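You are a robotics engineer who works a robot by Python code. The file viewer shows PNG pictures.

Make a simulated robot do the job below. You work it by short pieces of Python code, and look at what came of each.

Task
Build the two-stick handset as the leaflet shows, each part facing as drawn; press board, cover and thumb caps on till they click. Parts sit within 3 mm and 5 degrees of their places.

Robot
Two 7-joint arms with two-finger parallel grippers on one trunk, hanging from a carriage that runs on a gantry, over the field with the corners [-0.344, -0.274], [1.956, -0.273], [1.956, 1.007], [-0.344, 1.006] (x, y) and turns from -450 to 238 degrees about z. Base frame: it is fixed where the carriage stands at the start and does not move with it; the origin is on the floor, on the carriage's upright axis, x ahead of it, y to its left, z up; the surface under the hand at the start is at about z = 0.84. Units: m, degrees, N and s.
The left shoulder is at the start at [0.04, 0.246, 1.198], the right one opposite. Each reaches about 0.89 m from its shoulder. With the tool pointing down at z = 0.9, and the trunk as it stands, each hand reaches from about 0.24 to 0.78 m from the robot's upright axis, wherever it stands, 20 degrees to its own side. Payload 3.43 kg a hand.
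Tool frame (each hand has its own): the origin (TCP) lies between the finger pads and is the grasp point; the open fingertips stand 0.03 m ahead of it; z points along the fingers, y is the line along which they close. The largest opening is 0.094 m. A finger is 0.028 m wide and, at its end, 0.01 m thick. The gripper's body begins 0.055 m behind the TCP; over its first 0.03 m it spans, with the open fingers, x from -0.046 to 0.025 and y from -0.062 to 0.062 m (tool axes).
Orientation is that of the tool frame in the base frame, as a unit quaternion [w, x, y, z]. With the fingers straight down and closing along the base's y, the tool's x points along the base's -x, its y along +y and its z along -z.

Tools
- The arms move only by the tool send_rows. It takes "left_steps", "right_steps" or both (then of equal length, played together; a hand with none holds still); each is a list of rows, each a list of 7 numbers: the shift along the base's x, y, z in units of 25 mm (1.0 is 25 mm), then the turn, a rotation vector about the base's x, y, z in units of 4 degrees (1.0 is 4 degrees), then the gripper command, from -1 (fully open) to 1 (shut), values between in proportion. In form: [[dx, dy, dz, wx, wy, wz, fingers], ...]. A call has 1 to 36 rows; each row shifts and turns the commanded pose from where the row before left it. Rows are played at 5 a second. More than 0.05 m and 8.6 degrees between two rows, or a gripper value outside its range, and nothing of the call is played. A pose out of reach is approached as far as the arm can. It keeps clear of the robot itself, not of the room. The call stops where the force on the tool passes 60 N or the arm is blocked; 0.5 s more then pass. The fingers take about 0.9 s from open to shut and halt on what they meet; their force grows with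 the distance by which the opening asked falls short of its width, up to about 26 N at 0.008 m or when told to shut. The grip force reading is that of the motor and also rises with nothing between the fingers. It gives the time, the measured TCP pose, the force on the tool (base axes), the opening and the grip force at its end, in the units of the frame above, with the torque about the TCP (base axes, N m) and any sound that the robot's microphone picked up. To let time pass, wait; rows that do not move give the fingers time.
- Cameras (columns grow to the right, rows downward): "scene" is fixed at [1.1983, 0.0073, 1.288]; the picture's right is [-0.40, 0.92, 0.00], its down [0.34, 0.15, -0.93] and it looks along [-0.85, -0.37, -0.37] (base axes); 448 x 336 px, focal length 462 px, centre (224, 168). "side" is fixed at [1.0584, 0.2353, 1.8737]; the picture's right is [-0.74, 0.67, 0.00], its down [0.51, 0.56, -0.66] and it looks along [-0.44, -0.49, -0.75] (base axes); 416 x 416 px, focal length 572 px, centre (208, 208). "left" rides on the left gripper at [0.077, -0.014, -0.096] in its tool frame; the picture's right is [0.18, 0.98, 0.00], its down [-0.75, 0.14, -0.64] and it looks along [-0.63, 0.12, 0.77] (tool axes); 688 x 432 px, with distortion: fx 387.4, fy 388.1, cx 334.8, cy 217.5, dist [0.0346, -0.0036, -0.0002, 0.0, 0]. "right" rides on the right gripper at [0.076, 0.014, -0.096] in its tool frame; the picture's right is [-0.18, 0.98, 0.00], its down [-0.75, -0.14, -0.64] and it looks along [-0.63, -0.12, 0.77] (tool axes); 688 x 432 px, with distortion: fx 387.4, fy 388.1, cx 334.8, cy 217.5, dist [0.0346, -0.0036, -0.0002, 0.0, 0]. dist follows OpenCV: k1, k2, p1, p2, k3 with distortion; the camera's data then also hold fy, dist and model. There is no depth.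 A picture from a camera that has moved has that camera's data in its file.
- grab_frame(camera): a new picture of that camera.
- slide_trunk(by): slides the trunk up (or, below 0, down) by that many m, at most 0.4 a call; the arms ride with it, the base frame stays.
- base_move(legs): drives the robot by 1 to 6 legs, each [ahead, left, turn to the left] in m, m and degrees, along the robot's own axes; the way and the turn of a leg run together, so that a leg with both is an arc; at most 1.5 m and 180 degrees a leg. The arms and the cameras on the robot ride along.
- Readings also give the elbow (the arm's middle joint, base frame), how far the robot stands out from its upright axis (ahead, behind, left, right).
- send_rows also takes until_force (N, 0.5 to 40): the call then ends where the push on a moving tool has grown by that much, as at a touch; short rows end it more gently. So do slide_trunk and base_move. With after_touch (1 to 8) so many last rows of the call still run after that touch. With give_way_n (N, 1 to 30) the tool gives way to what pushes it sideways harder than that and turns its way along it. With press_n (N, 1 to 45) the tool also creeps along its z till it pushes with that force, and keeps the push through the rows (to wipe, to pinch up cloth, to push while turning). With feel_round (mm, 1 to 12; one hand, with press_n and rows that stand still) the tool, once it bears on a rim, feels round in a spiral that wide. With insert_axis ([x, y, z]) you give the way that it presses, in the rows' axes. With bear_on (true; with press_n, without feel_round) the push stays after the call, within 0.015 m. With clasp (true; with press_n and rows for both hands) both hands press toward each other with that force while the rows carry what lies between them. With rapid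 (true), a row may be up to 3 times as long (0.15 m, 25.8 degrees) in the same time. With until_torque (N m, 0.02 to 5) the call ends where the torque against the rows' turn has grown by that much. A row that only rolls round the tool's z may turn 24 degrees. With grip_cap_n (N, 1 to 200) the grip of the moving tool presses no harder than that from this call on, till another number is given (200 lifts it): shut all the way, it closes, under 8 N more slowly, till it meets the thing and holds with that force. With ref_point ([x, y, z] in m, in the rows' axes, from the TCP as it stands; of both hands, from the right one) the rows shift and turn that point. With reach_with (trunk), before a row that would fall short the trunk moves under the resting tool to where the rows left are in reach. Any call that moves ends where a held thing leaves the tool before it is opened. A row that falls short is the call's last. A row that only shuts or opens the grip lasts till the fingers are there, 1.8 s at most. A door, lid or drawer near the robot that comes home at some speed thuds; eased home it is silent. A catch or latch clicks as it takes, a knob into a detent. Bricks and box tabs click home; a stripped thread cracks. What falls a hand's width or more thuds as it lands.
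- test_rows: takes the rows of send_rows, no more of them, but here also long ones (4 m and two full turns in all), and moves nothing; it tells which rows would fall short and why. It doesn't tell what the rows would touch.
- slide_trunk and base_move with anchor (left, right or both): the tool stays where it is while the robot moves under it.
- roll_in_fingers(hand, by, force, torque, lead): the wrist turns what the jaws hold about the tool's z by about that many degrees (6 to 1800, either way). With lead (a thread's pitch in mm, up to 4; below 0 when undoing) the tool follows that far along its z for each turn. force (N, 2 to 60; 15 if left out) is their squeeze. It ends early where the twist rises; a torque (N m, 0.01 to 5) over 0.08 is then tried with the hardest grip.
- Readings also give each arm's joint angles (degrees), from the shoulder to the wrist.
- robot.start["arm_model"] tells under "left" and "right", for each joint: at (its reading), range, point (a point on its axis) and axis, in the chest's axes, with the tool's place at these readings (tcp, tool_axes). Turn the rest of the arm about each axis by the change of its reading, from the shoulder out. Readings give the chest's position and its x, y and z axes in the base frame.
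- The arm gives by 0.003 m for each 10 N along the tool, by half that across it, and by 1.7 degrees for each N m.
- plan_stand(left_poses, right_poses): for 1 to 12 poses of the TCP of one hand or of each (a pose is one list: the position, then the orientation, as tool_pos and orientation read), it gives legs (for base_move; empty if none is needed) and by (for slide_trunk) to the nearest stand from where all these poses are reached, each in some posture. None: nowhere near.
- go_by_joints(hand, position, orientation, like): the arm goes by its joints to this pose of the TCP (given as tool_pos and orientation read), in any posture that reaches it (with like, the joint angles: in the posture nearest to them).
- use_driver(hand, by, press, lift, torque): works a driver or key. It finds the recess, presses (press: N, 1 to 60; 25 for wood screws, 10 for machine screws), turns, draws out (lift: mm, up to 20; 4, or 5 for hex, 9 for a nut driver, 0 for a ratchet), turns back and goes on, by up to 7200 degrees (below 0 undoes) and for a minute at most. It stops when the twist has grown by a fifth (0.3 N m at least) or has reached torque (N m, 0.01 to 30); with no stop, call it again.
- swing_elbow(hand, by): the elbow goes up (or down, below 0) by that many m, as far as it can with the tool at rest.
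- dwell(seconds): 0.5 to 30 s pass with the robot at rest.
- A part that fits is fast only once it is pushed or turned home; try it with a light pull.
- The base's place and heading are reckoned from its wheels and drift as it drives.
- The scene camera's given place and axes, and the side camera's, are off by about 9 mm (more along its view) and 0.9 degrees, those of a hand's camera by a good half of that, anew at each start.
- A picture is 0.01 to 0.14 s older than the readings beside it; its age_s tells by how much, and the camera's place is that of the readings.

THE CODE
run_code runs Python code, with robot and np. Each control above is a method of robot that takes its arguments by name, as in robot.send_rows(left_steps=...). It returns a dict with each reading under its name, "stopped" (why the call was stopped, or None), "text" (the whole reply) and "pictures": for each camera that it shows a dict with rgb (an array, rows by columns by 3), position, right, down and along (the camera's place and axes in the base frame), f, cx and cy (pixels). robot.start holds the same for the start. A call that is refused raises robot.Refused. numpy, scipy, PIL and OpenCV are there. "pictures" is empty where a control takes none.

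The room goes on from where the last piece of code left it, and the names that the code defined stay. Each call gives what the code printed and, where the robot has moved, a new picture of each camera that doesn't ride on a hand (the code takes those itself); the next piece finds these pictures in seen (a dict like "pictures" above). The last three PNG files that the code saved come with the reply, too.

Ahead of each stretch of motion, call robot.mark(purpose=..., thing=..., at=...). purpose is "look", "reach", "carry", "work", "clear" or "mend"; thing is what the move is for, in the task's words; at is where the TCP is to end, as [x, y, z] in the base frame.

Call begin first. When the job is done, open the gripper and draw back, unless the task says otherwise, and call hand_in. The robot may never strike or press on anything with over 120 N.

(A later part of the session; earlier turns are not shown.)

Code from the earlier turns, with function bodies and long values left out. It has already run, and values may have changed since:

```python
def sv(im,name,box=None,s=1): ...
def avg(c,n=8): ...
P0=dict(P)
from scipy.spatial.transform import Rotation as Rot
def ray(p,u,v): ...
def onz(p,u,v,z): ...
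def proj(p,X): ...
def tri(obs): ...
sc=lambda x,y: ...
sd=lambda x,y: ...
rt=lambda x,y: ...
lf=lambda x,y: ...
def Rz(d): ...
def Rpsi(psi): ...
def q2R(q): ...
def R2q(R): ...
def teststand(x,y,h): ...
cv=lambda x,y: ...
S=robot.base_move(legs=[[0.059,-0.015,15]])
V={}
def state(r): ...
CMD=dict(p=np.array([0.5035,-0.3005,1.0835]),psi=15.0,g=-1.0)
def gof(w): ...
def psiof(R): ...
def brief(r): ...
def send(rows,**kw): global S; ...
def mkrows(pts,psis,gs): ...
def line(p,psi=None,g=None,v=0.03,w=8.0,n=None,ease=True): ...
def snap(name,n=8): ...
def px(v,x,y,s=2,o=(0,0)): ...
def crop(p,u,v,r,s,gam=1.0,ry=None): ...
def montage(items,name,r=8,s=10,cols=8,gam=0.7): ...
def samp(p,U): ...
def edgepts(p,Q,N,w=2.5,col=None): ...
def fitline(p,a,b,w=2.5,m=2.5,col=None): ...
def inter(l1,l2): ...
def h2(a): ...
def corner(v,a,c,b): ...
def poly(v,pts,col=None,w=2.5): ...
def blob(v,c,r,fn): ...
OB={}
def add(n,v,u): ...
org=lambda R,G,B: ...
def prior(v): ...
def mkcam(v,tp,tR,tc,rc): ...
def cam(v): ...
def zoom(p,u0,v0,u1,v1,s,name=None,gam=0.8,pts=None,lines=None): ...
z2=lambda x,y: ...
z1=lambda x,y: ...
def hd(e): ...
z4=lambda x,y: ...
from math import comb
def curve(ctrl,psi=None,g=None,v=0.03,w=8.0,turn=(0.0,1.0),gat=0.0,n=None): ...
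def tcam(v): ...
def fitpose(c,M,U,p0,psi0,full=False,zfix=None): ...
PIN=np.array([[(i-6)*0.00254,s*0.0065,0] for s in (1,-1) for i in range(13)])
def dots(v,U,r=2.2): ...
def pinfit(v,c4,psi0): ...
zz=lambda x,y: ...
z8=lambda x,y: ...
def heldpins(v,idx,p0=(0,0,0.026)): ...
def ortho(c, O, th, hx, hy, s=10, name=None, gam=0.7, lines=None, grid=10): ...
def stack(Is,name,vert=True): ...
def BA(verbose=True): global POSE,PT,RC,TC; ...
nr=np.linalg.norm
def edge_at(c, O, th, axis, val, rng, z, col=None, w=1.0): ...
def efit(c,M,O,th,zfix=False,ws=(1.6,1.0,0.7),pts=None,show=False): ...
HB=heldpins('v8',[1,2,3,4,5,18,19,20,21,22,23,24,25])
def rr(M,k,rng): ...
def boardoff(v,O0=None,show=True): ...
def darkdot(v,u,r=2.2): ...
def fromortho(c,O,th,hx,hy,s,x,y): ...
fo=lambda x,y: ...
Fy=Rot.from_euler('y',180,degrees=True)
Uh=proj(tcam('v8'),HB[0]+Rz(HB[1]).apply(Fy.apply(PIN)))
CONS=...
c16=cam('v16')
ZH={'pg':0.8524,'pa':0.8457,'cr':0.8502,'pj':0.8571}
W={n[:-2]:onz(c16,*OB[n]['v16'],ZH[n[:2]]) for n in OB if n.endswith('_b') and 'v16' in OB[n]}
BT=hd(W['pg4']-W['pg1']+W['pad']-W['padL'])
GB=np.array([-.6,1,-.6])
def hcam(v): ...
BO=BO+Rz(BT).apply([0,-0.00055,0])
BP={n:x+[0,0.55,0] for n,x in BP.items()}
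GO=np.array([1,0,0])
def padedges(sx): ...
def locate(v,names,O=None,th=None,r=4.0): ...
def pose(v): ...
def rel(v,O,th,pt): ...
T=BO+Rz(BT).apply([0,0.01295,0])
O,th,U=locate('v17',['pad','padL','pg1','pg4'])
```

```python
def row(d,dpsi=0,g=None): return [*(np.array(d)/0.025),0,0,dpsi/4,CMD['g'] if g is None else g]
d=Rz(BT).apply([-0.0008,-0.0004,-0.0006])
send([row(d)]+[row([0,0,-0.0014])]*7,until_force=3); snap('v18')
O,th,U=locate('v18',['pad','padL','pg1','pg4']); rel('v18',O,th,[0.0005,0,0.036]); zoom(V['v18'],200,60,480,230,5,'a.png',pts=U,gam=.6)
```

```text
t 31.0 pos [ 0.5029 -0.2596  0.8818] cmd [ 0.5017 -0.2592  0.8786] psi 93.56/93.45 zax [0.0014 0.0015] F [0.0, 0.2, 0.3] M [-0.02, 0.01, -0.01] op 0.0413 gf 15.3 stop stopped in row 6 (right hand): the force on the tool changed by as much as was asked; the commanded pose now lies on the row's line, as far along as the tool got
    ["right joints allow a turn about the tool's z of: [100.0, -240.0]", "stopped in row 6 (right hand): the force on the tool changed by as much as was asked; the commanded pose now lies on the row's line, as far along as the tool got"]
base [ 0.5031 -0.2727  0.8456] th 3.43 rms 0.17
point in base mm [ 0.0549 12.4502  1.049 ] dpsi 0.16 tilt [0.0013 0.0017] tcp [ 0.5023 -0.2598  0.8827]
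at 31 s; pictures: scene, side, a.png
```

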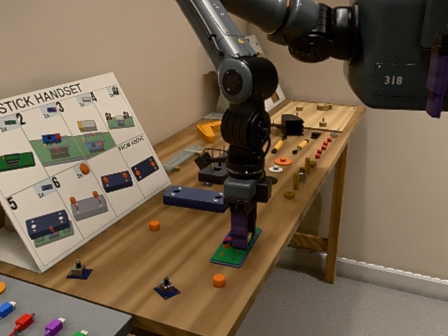

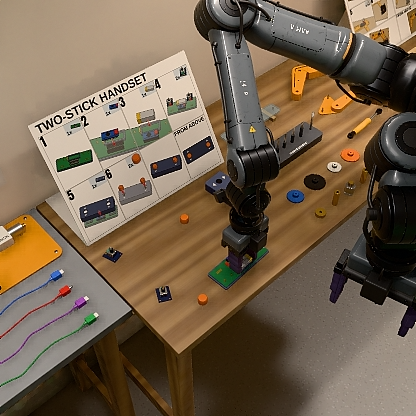

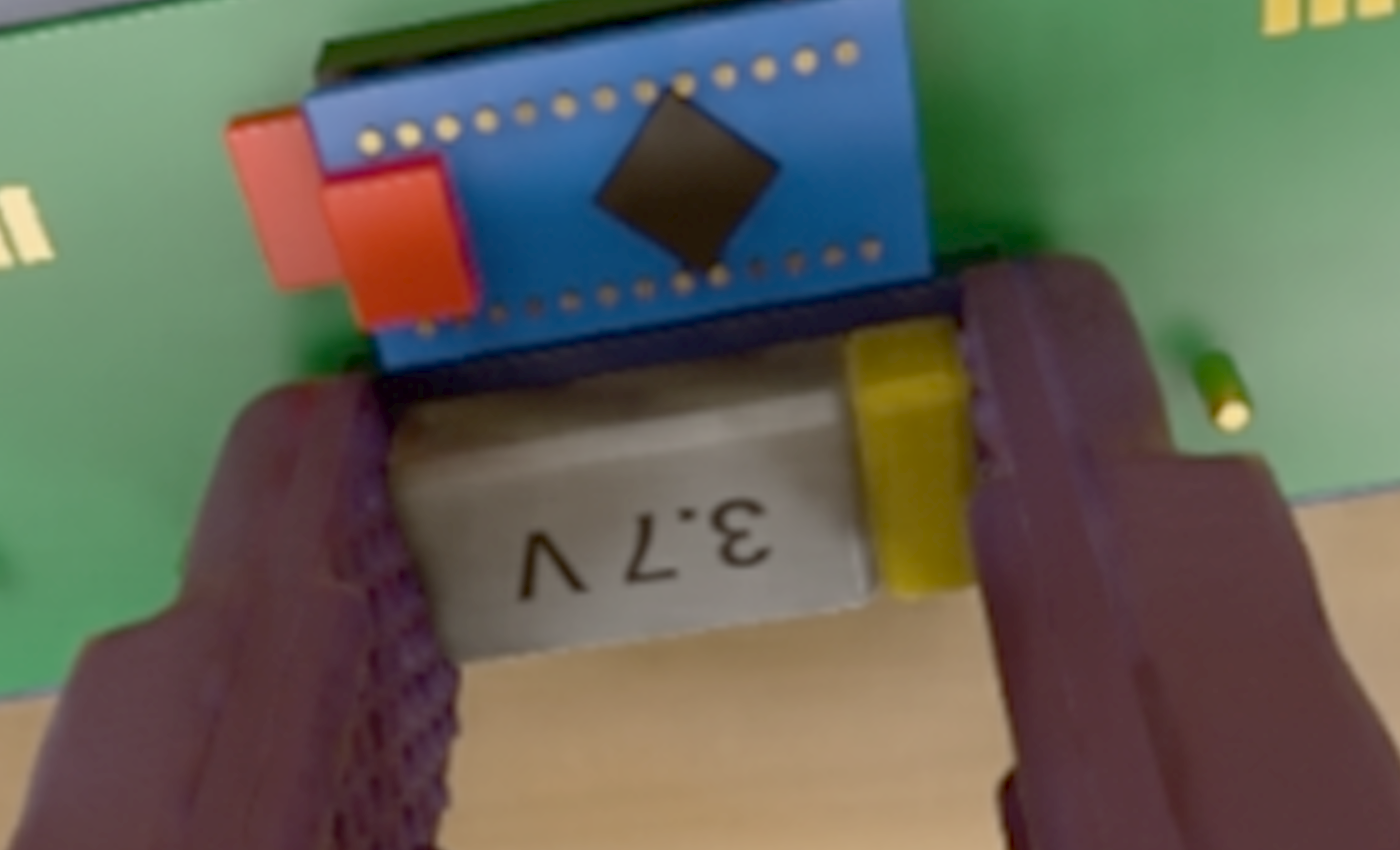

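```python
CMD['p'][2]=0.8823
robot.mark(purpose='clear',thing='battery',at=[0.502,-0.259,0.90])
send([row([0,0,0],g=gof(0.049))])
sB=np.mean([PT['sb%d'%i] for i in range(4)],0); sBps=hd(PT['sb2']-PT['sb1']+PT['sb3']-PT['sb0'])+180; print(sB,sBps)
robot.mark(purpose='reach',thing='first stick',at=[sB[0],sB[1],0.876])
p=CMD['p']
send(curve([[p[0],p[1],0.945],[0.62,-0.30,0.94],[sB[0],sB[1],0.915]],sBps,gof(0.034),turn=(0.12,1),gat=0.3,w=8.3)); sv(snap('v19'),'a.png',None,2)
ortho(cam('v19'),[sB[0],sB[1],0.8405],sBps-270,25,32,14,'b.png',gam=.6)
stack([zoom(V['v1'],0,140,80,255,8),zoom(P0['side'],160,60,205,120,15)],'c.png',False)
```

```text
t 31.7 pos [ 0.503  -0.2596  0.8819] cmd [ 0.5017 -0.2592  0.8823] psi 93.56/93.45 zax [0.0014 0.0015] F [-0.5, 0.2, 0.4] M [0.0, 0.01, -0.01] op 0.0492 gf 0.0 stop None
    ['left_mean force: [-0.23, -0.14, 0.17]', 'right_mean force: [-0.12, 0.11, 0.6]', "right joints allow a turn about the tool's z of: [100.0, -240.0]"]
[ 0.679  -0.3227  0.8397] 242.60728374176625
t 36.2 pos [ 0.6782 -0.3227  0.9149] cmd [ 0.679  -0.3227  0.915 ] psi 242.77/242.61 zax [-0.0017 -0.001 ] F [-0.4, 0.1, -1.1] M [-0.01, -0.02, 0.0] op 0.0342 gf 0.0 stop None
    ["right joints allow a turn about the tool's z of: [280.0, -80.0]"]
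at 36 s; pictures: scene, side, a.png, b.png, c.png
```

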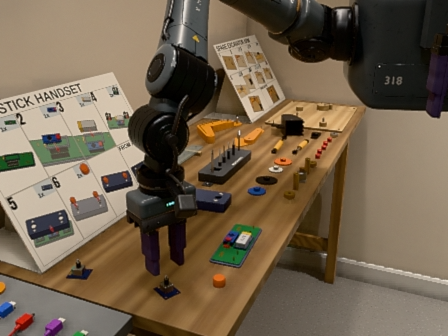

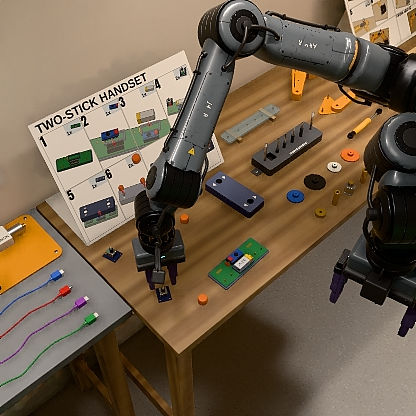

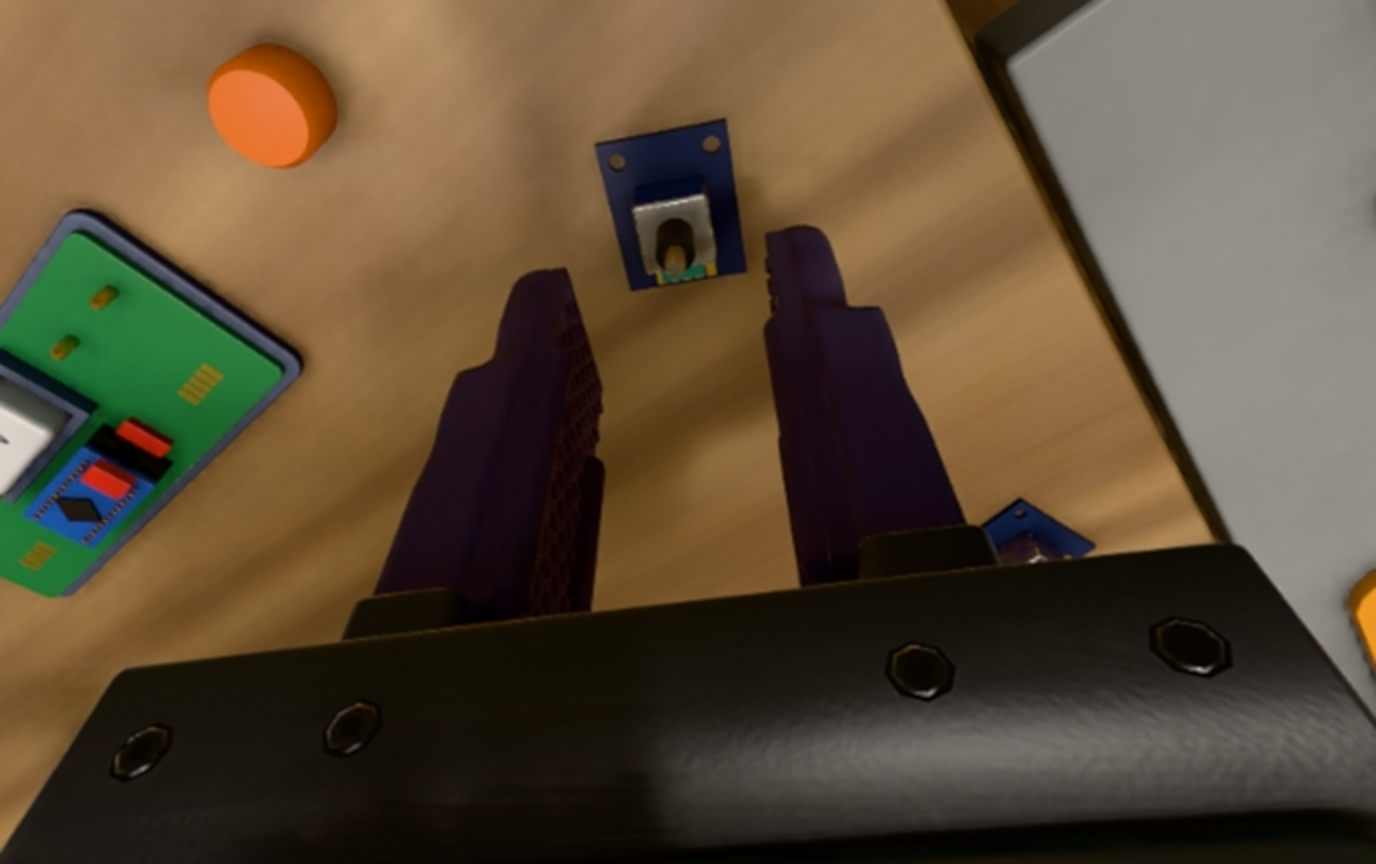

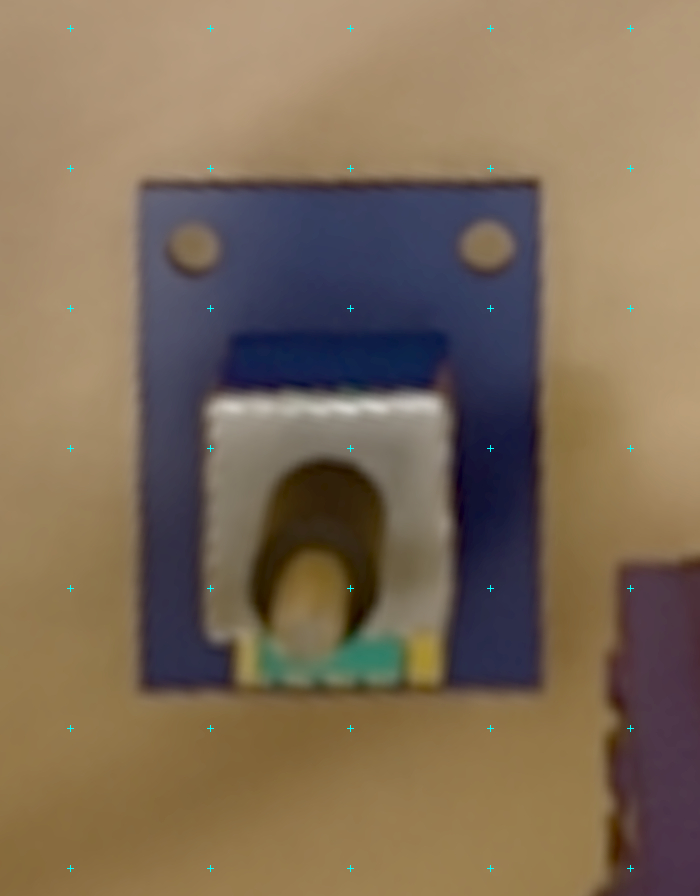

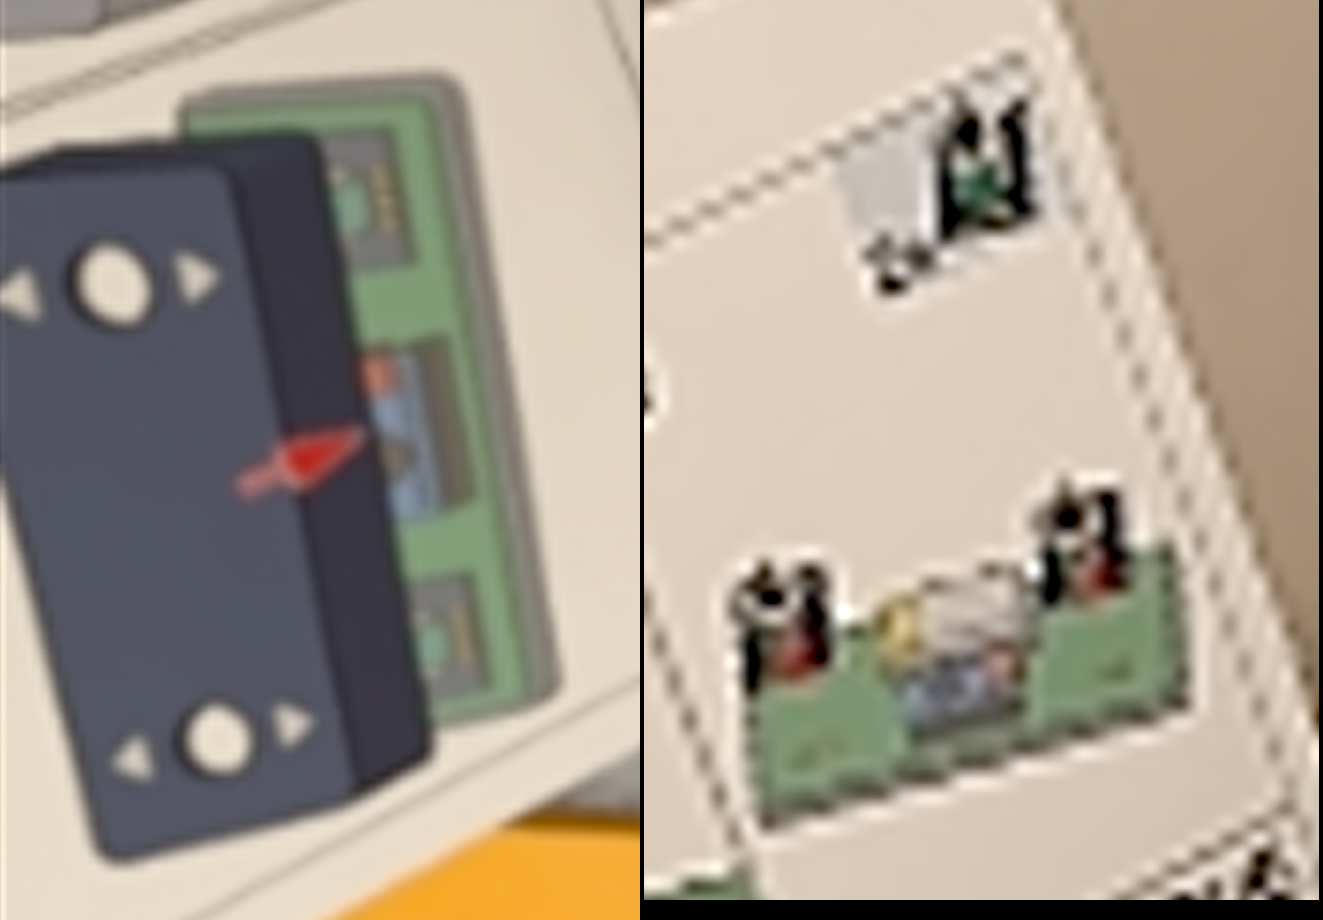

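```python
T=sB+Rz(sBps-270).apply([-0.00065,-0.0037,0]); T[2]=0.8748
send(line(T,v=0.014)); zoom(snap('v20'),240,60,440,240,5,'a.png',gam=.6)
ortho(hcam('v20'),[0,0,-0.0343],180,25,32,14,'b.png',gam=.5)
```

```text
t 37.4 pos [ 0.6762 -0.3258  0.8758] cmd [ 0.6767 -0.3257  0.8748] psi 242.52/242.61 zax [ 0.001  -0.0017] F [-0.1, -0.2, -0.4] M [0.05, -0.02, 0.03] op 0.0342 gf 0.1 stop None
    ["right joints allow a turn about the tool's z of: [280.0, -80.0]"]
at 37 s; pictures: scene, side, a.png, b.png
```

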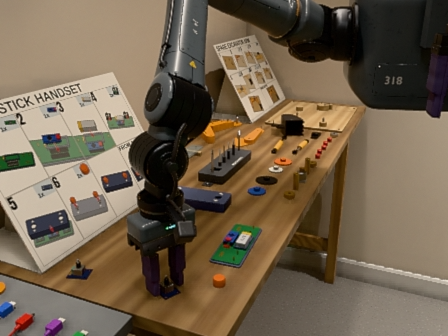

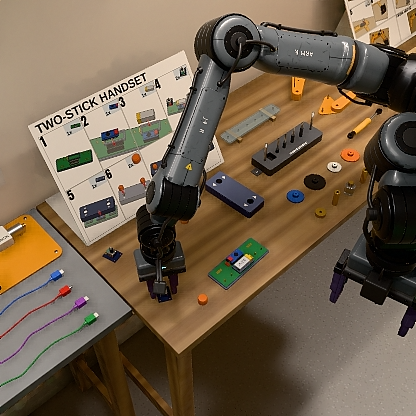

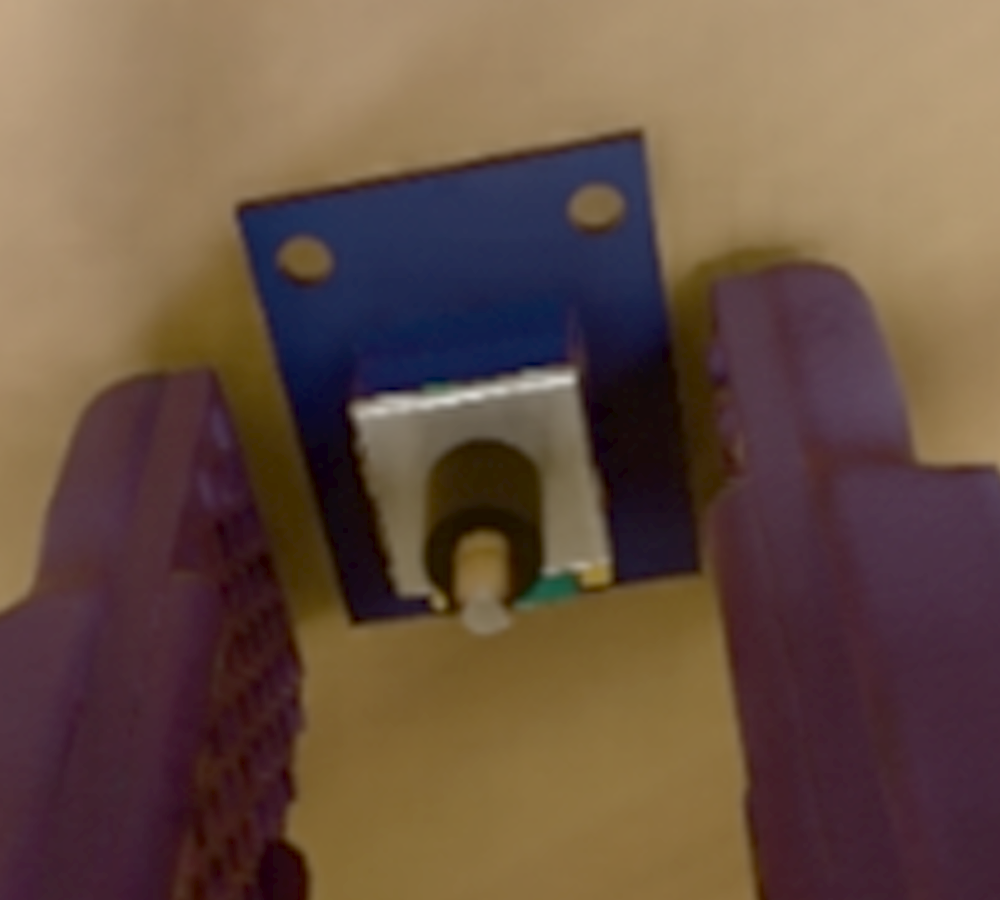

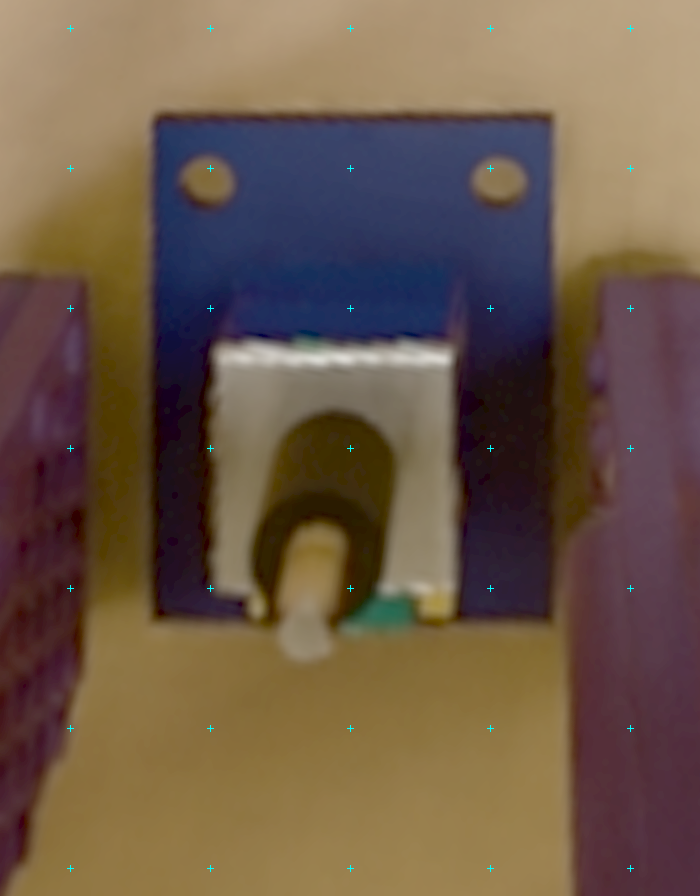

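```python
send([row([0,0,0],g=1)]); assert 0.013<S['right_opening']<0.019
T=BO+Rz(BT).apply([-0.050,-0.0048,0]); T[2]=0.905
robot.mark(purpose='carry',thing='first stick',at=[T[0],T[1],0.8825])
p=CMD['p']
send(curve([[p[0],p[1],0.945],[T[0]+0.02,T[1],0.945],T],BT+270,turn=(0.1,0.9))); sv(snap('v21'),'a.png',None,2)
stack([ortho(hcam('v21'),[0,0,-0.0353],180,22,30,14,gam=.5),ortho(cam('v21'),BO+Rz(BT).apply([-0.05,0.01,0.0067]),BT,25,30,14)],'b.png',False)
```

```text
t 39.4 pos [ 0.676  -0.3257  0.8749] cmd [ 0.6767 -0.3257  0.8748] psi 242.52/242.61 zax [ 0.001  -0.0017] F [0.1, -0.5, 0.3] M [0.0, -0.02, 0.02] op 0.0154 gf 15.5 stop None
    ['left_mean force: [0.14, -0.01, 0.1]', 'right_mean force: [0.12, 0.12, -0.13]', "right joints allow a turn about the tool's z of: [280.0, -80.0]"]
t 41.9 pos [ 0.4526 -0.2789  0.9068] cmd [ 0.4537 -0.2795  0.905 ] psi 273.65/273.46 zax [0.0012 0.0071] F [-0.2, -0.1, -0.1] M [0.02, -0.04, 0.03] op 0.0154 gf 15.2 stop None
    ["right joints allow a turn about the tool's z of: [280.0, -60.0]"]
at 42 s; pictures: scene, side, a.png, b.png
```

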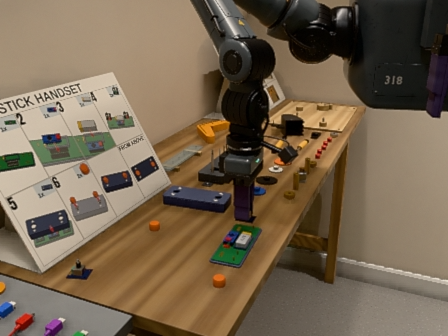

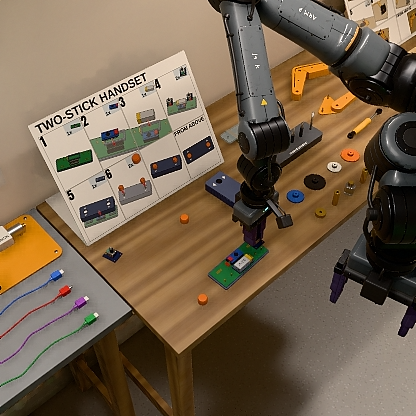

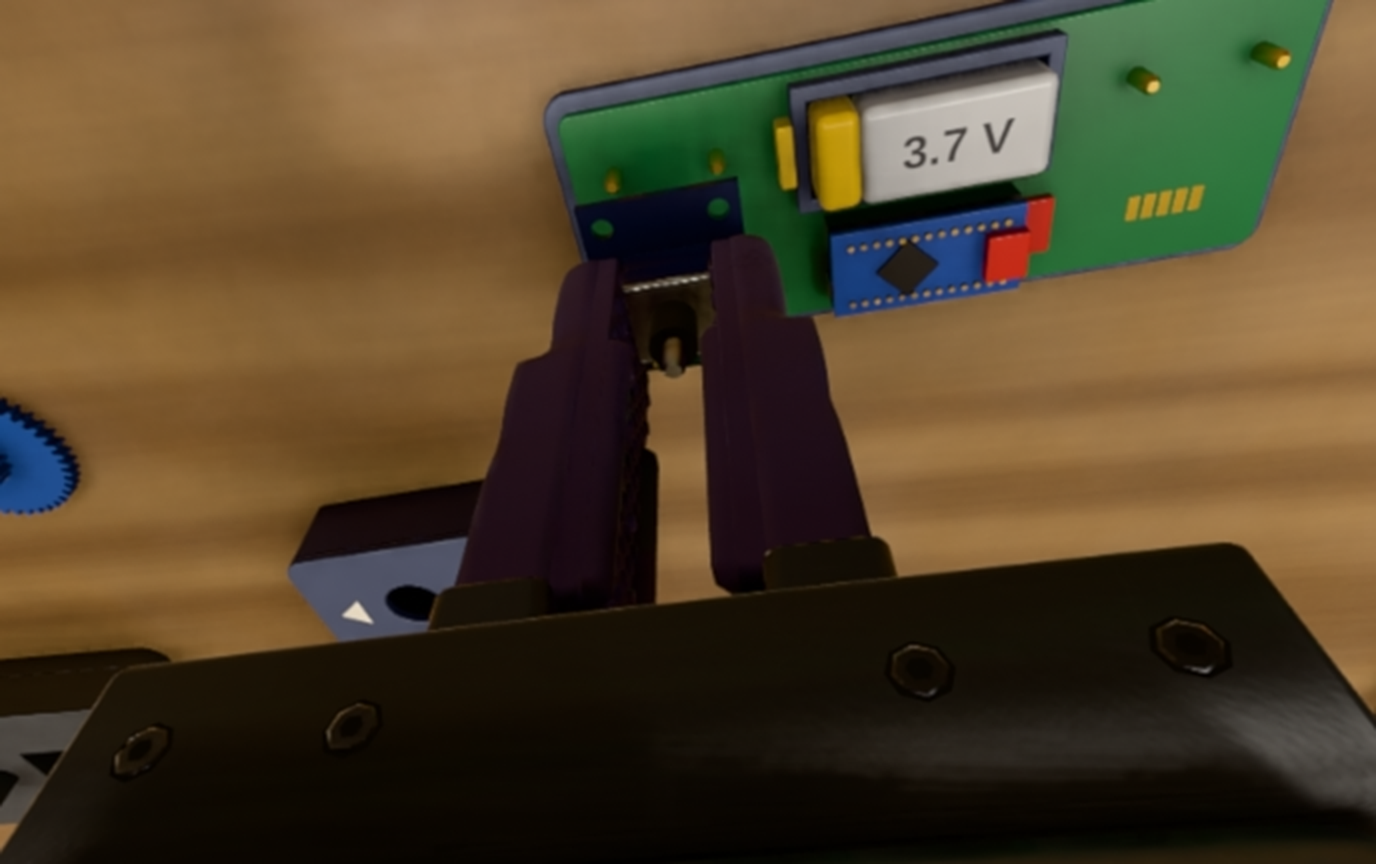

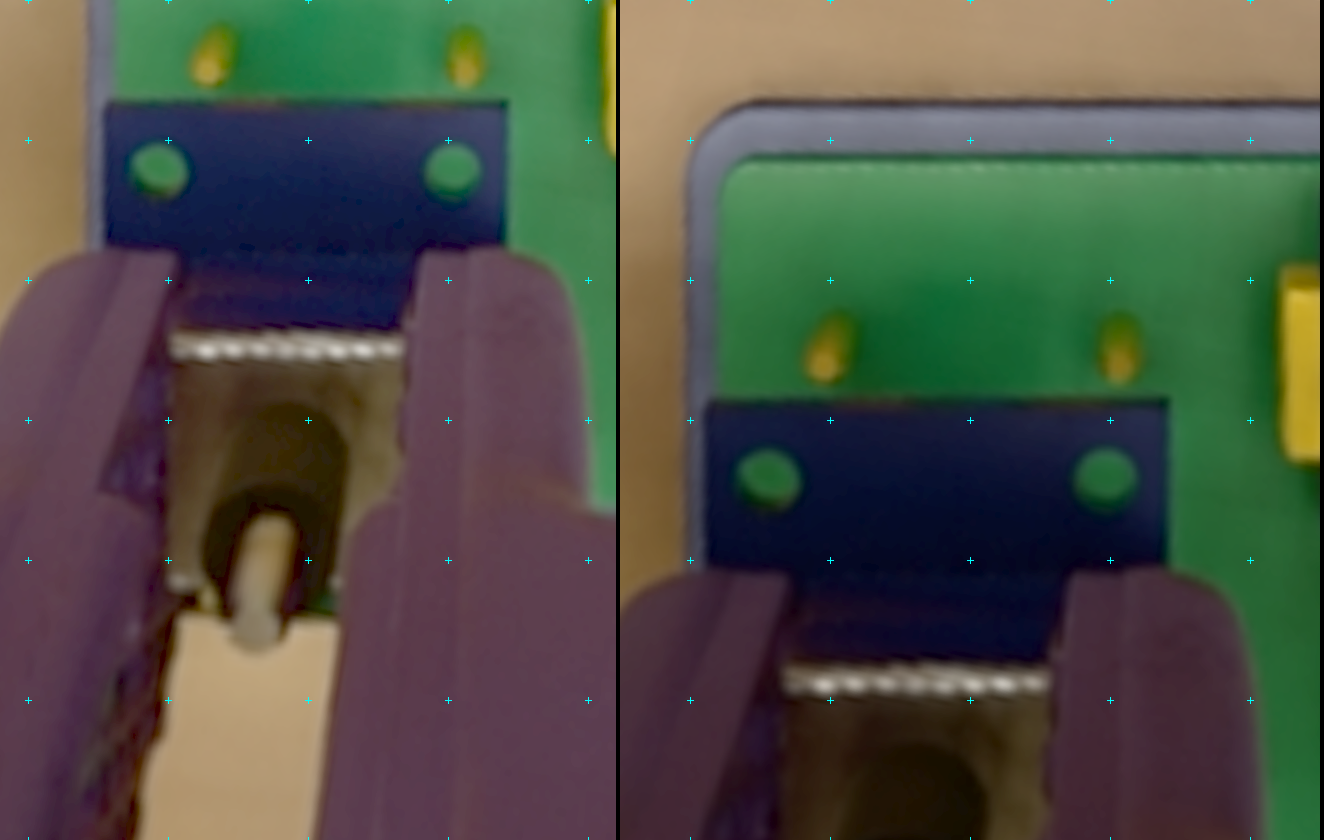

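```python
def tipdots(v,u,r=3.2):
    p=V[v]; g=np.stack(np.meshgrid(np.arange(-r,r+.01,.2),np.arange(-r,r+.01,.2)),-1).reshape(-1,2); g=g[nr(g,axis=1)<=r]; u=np.array(u,float)
    for it in range(8):
        I=samp(p,u+g)[:,0]; W=np.clip(I-np.percentile(I,45),0,None); u=u+(W[:,None]*g).sum(0)/W.sum()
    return u
names=['pad','pg3','pg4','pjB','pjC','pjD']
O,th,U=locate('v21',names); HH=[0.01773,-0.0001,0.0356]; rel('v21',O,th,HH)
c=cam('v21'); U=np.r_[U,[tipdots('v21',proj(c,O+Rz(th).apply(BP[n]*1e-3))[0]) for n in ['pg1','pg2']]]; M=np.array([BP[n] for n in names+['pg1','pg2']])*1e-3
O,th,_,e=fitpose(c,M,U,O,th); print(O,th,e,(proj(c,O+Rz(th).apply(M))-U).round(2).tolist()); L=rel('v21',O,th,HH); print(fitpose(c,M,U,O,th,True))
zoom(V['v21'],260,0,680,180,3.5,'a.png',pts=U,gam=.6)
```

```text
base [ 0.5036 -0.2714  0.8456] th 3.31 rms 0.20
point in base mm [-50.7004  13.6797  25.7361] dpsi 0.37 tilt [0.0016 0.0076] tcp [ 0.4533 -0.2786  0.9068]
[ 0.5034 -0.2713  0.8458] 3.3209473357143944 0.2033544805877798 [[0.19, 0.29], [0.06, -0.39], [-0.13, -0.14], [-0.21, -0.13], [-0.17, 0.11], [-0.09, 0.43], [0.21, -0.03], [0.13, -0.02]]
point in base mm [-50.5852  13.5894  25.5218] dpsi 0.36 tilt [0.0016 0.0076] tcp [ 0.4533 -0.2786  0.9068]
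(array([ 0.5034, -0.2712,  0.8459]), np.float64(3.244643911932172), array([0.3038, 0.2016]), 0.18306539923373236)
at 42 s; pictures: a.png
```

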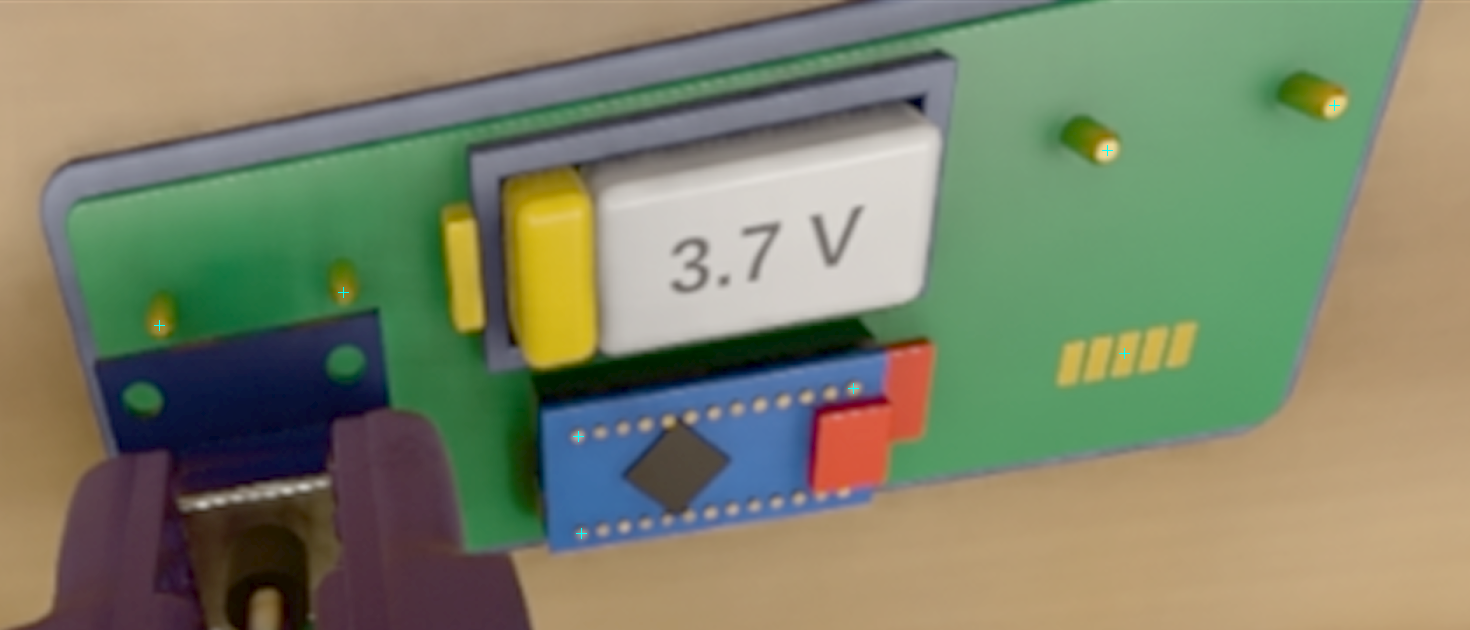

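```python
BO,BT=O.copy(),3.38; BO[2]=0.8457
T=CMD['p']+[0.0002,0.0004,0]; T[2]=0.891
send(line(T,BT+270-0.1,v=0.008)); snap('v22')
O,th,U=locate('v22',['pad','pg3','pjB','pjC','pjD']); L=rel('v22',O,th,HH)
zoom(V['v22'],270,70,400,150,10,'a.png',gam=.5,pts=proj(cam('v22'),O+Rz(th).apply(np.array([BP['pg1'],BP['pg2']])*1e-3)))
zoom(V['v22'],260,0,680,180,3.5,'b.png',pts=U,gam=.6)
```

```text
t 42.8 pos [ 0.4543 -0.2774  0.8917] cmd [ 0.4539 -0.2791  0.891 ] psi 273.56/273.28 zax [-0.0002  0.0057] F [-0.4, 0.2, 0.3] M [-0.01, 0.03, 0.01] op 0.0154 gf 15.4 stop None
    ["right joints allow a turn about the tool's z of: [280.0, -60.0]"]
base [ 0.5045 -0.2711  0.8442] th 3.30 rms 0.18
point in base mm [-49.9139  14.057   11.7352] dpsi 0.26 tilt [0.001  0.0057] tcp [ 0.455  -0.2779  0.8915]
at 43 s; pictures: scene, side, a.png, b.png
```

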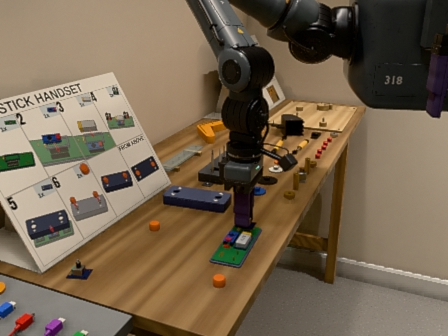

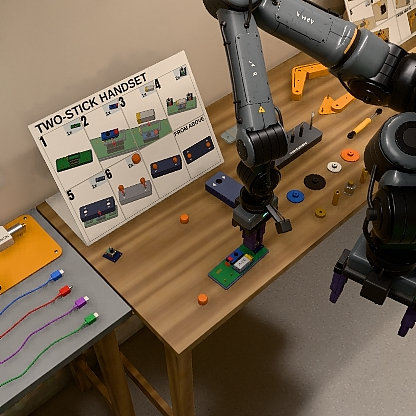

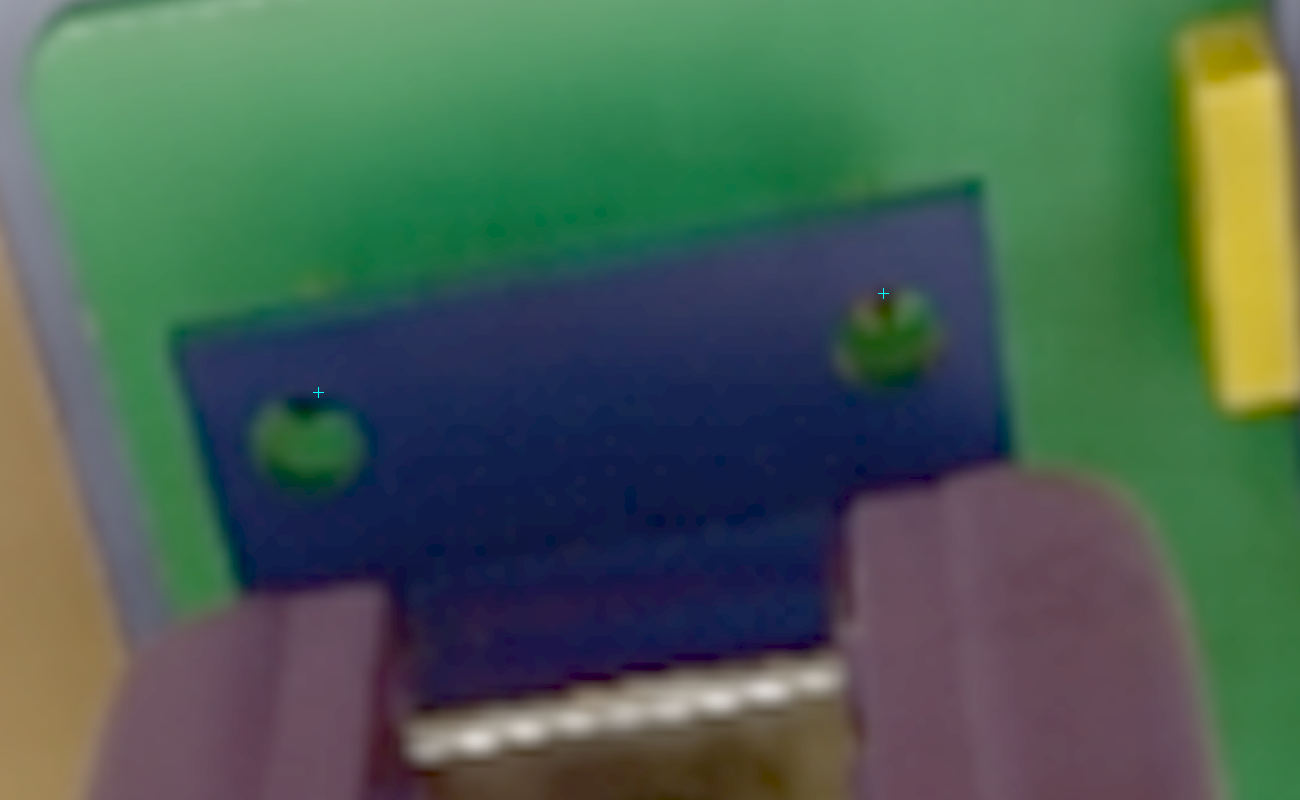

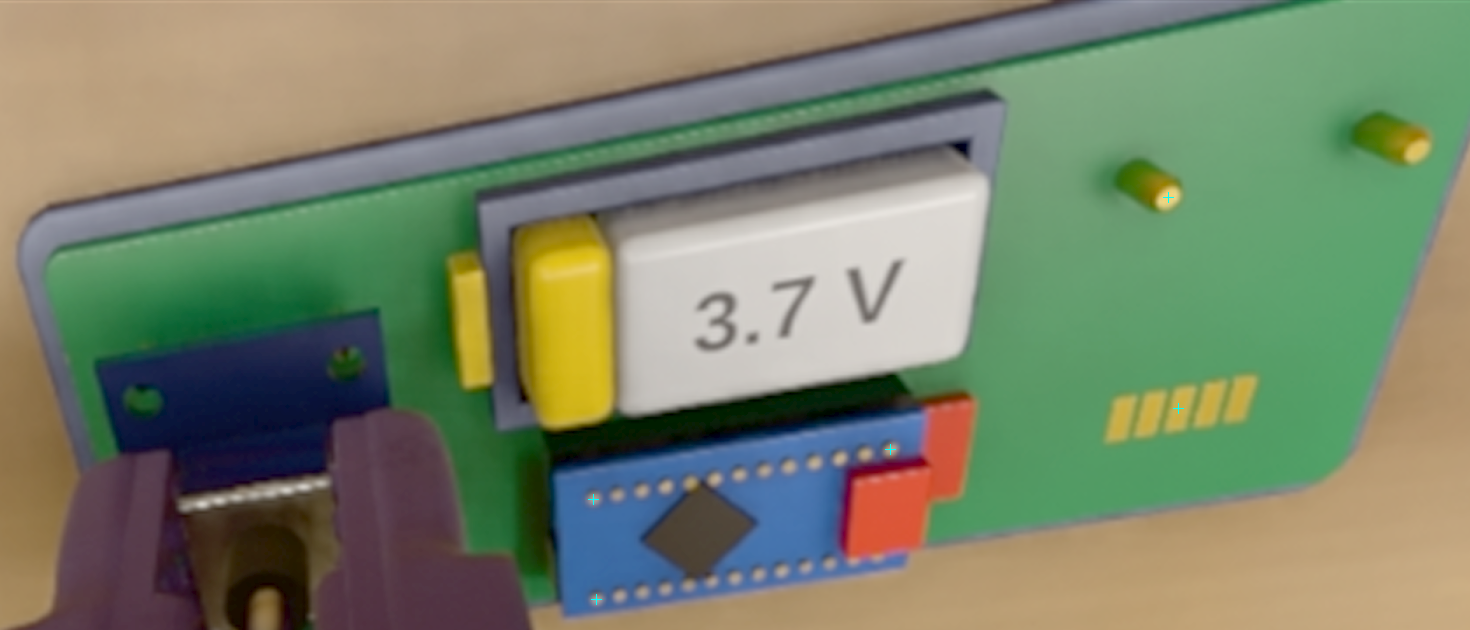

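```python
send([row([-0.0001,-0.0003,-0.0015])]+[row([0,0,-0.0016])]*9,until_force=3); snap('v23')
O,th,U=locate('v23',['pad','pg3','pjB','pjC','pjD']); L=rel('v23',O,th,HH)
zoom(V['v23'],260,70,420,200,8,'a.png',gam=.5)
```

```text
t 45.1 pos [ 0.4525 -0.2799  0.8825] cmd [ 0.4538 -0.2794  0.8751] psi 273.56/273.28 zax [-0.0002  0.0057] F [-0.6, 1.3, 4.1] M [-0.01, -0.02, -0.01] op 0.0154 gf 15.7 stop stopped in row 9 (right hand): the force on the tool changed by as much as was asked; the commanded pose now lies on the row's line, as far along as the tool got
    ["right joints allow a turn about the tool's z of: [280.0, -60.0]", "stopped in row 9 (right hand): the force on the tool changed by as much as was asked; the commanded pose now lies on the row's line, as far along as the tool got"]
base [ 0.5029 -0.2723  0.8449] th 3.72 rms 0.18
point in base mm [-50.3432  13.3369   1.2201] dpsi -0.11 tilt [-0.0005  0.0056] tcp [ 0.4531 -0.2802  0.8816]
at 45 s; pictures: scene, side, a.png
```

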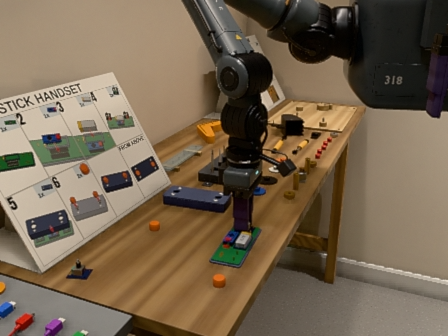

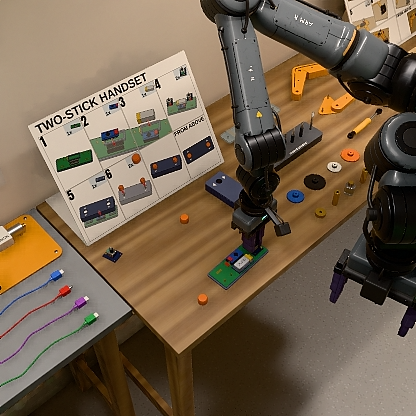

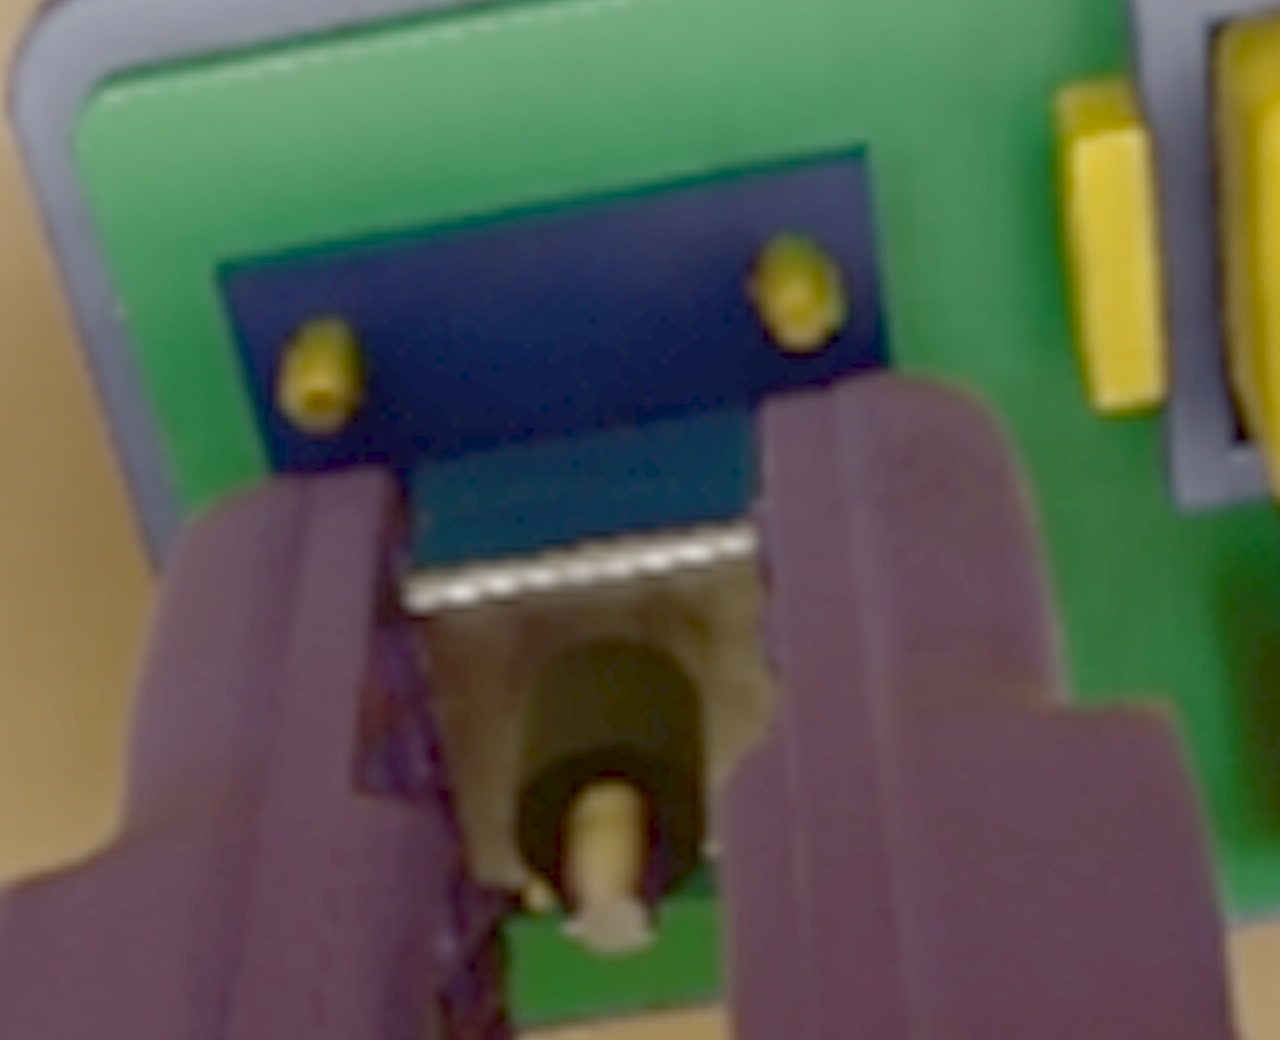

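```python
BO,BT=np.array([0.5033,-0.2717,0.8457]),3.7
a=onz(cam('v5b'),*OB['sa']['v5b'],0.8402); b=onz(cam('v5b'),*OB['sa2']['v5b'],0.8402); sAth=hd(b-a); sA=(a+b)/2+Rz(sAth).apply([0,-0.018,0]); print(a,b,nr(b-a),sAth,sA)
print('leaflet foot',onz(cam('v1'),*h2((221,431)),0.84),onz(cam('v1'),*h2((72,0)),0.84))
print('leaflet top',tri([(P0['side'],20+820/5,40+50/5),(P0['scene'],562/5,60+60/5)]))
TA=sA+Rz(sAth).apply([0,-0.0045,0])
CMD['p'][2]=0.881
print(robot.test_rows(right_steps=[list(map(float,r)) for r in mkrows([CMD['p']+[0,0,.05],[TA[0],TA[1],0.92],[TA[0],TA[1],0.872]],[273,270+sAth,270+sAth],[0,0,0])])['text'])
```

```text
[ 0.6775 -0.4686  0.8402] [ 0.7052 -0.4602  0.8402] 0.02893775351056102 16.770956756858958 [ 0.6966 -0.4816  0.8402]
leaflet foot [ 0.7273 -0.5406  0.84  ] [ 0.5122 -0.5319  0.84  ]
leaflet top (array([ 0.3066, -0.6668,  1.1024]), [0.0055, 0.0055])
every row is in reach
at 45 s; pictures: scene, side
```

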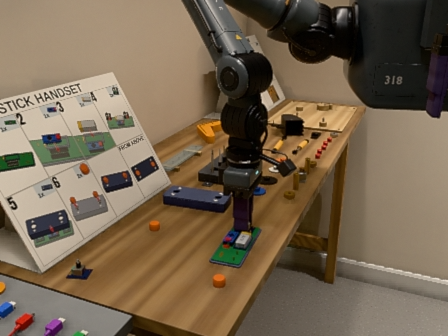

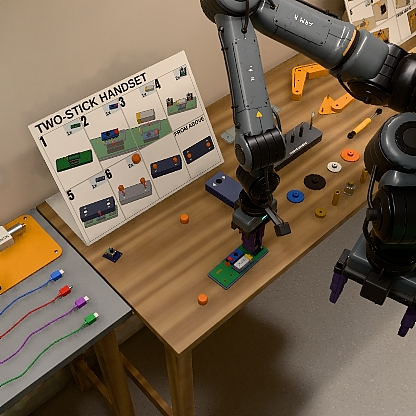

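```python
robot.mark(purpose='clear',thing='first stick',at=[0.4538,-0.2794,0.91])
send([row([0,0,0.001],g=gof(0.024)),row([0,0,0],g=gof(0.024))])
robot.mark(purpose='reach',thing='second stick',at=[TA[0],TA[1],0.875])
def liftcurve(dz,ctrl,psi=None,g=None,**kw):
    # straight rise, flowing into a curve
    r=[row([0,0,dz*f]) for f in (0.35,0.65)]; p0=CMD['p'].copy(); CMD['p']=p0+[0,0,dz]
    try: r+=curve2(ctrl,psi,g,first=0.7,**kw)
    finally: CMD['p']=p0
    return r
def curve2(ctrl,psi=None,g=None,v=0.03,w=8.2,turn=(0.0,1.0),gat=0.0,first=.4,last=.4):
    C=np.array([CMD['p']]+[np.array(c,float) for c in ctrl]); m=len(C)-1
    psi=CMD['psi'] if psi is None else psi; g=CMD['g'] if g is None else g
    t=np.linspace(0,1,400); Bz=sum(comb(m,i)*(t**i*(1-t)**(m-i))[:,None]*C[i] for i in range(m+1))
    a=CMD['psi']+(psi-CMD['psi'])*np.clip((t-turn[0])/(turn[1]-turn[0]),0,1)
    cost=np.r_[0,np.cumsum(np.maximum(nr(np.diff(Bz,axis=0),axis=1)/v,np.abs(np.diff(a))/w))]
    n=max(3,int(np.ceil(cost[-1]+2-first-last))); wts=np.ones(n); wts[0]=first; wts[-1]=last
    tt=np.interp(np.cumsum(wts)/wts.sum()*cost[-1],cost,t)
    return mkrows(np.stack([np.interp(tt,t,Bz[:,k]) for k in range(3)],1),np.interp(tt,t,a),[g if x>=gat else CMD['g'] for x in tt])
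p=CMD['p']
send(liftcurve(0.022,[[p[0],p[1],0.945],[TA[0]-0.03,TA[1]+0.03,0.94],[TA[0],TA[1],0.908]],270+sAth,gof(0.034),gat=0.3,turn=(0.1,1))); sv(snap('v24'),'a.png',None,2)
ortho(cam('v24'),[sA[0],sA[1],0.8402],sAth,25,32,14,'b.png',gam=.6); print(prior('v24')[0])
```

```text
t 45.8 pos [ 0.4526 -0.2799  0.8832] cmd [ 0.4538 -0.2794  0.882 ] psi 273.56/273.28 zax [-0.0002  0.0057] F [0.2, 0.1, -0.6] M [0.0, 0.05, -0.03] op 0.0241 gf 0.0 stop None
    ["right joints allow a turn about the tool's z of: [280.0, -60.0]"]
t 49.1 pos [ 0.6958 -0.4866  0.9077] cmd [ 0.6979 -0.4859  0.908 ] psi 286.83/286.77 zax [-0.002  0.004] F [-0.5, 0.1, -0.3] M [-0.01, 0.03, -0.02] op 0.0344 gf 0.0 stop None
    ["right joints allow a turn about the tool's z of: [350.0, -40.0]"]
[ 0.6967 -0.4857  0.9072]
at 49 s; pictures: scene, side, a.png, b.png
```

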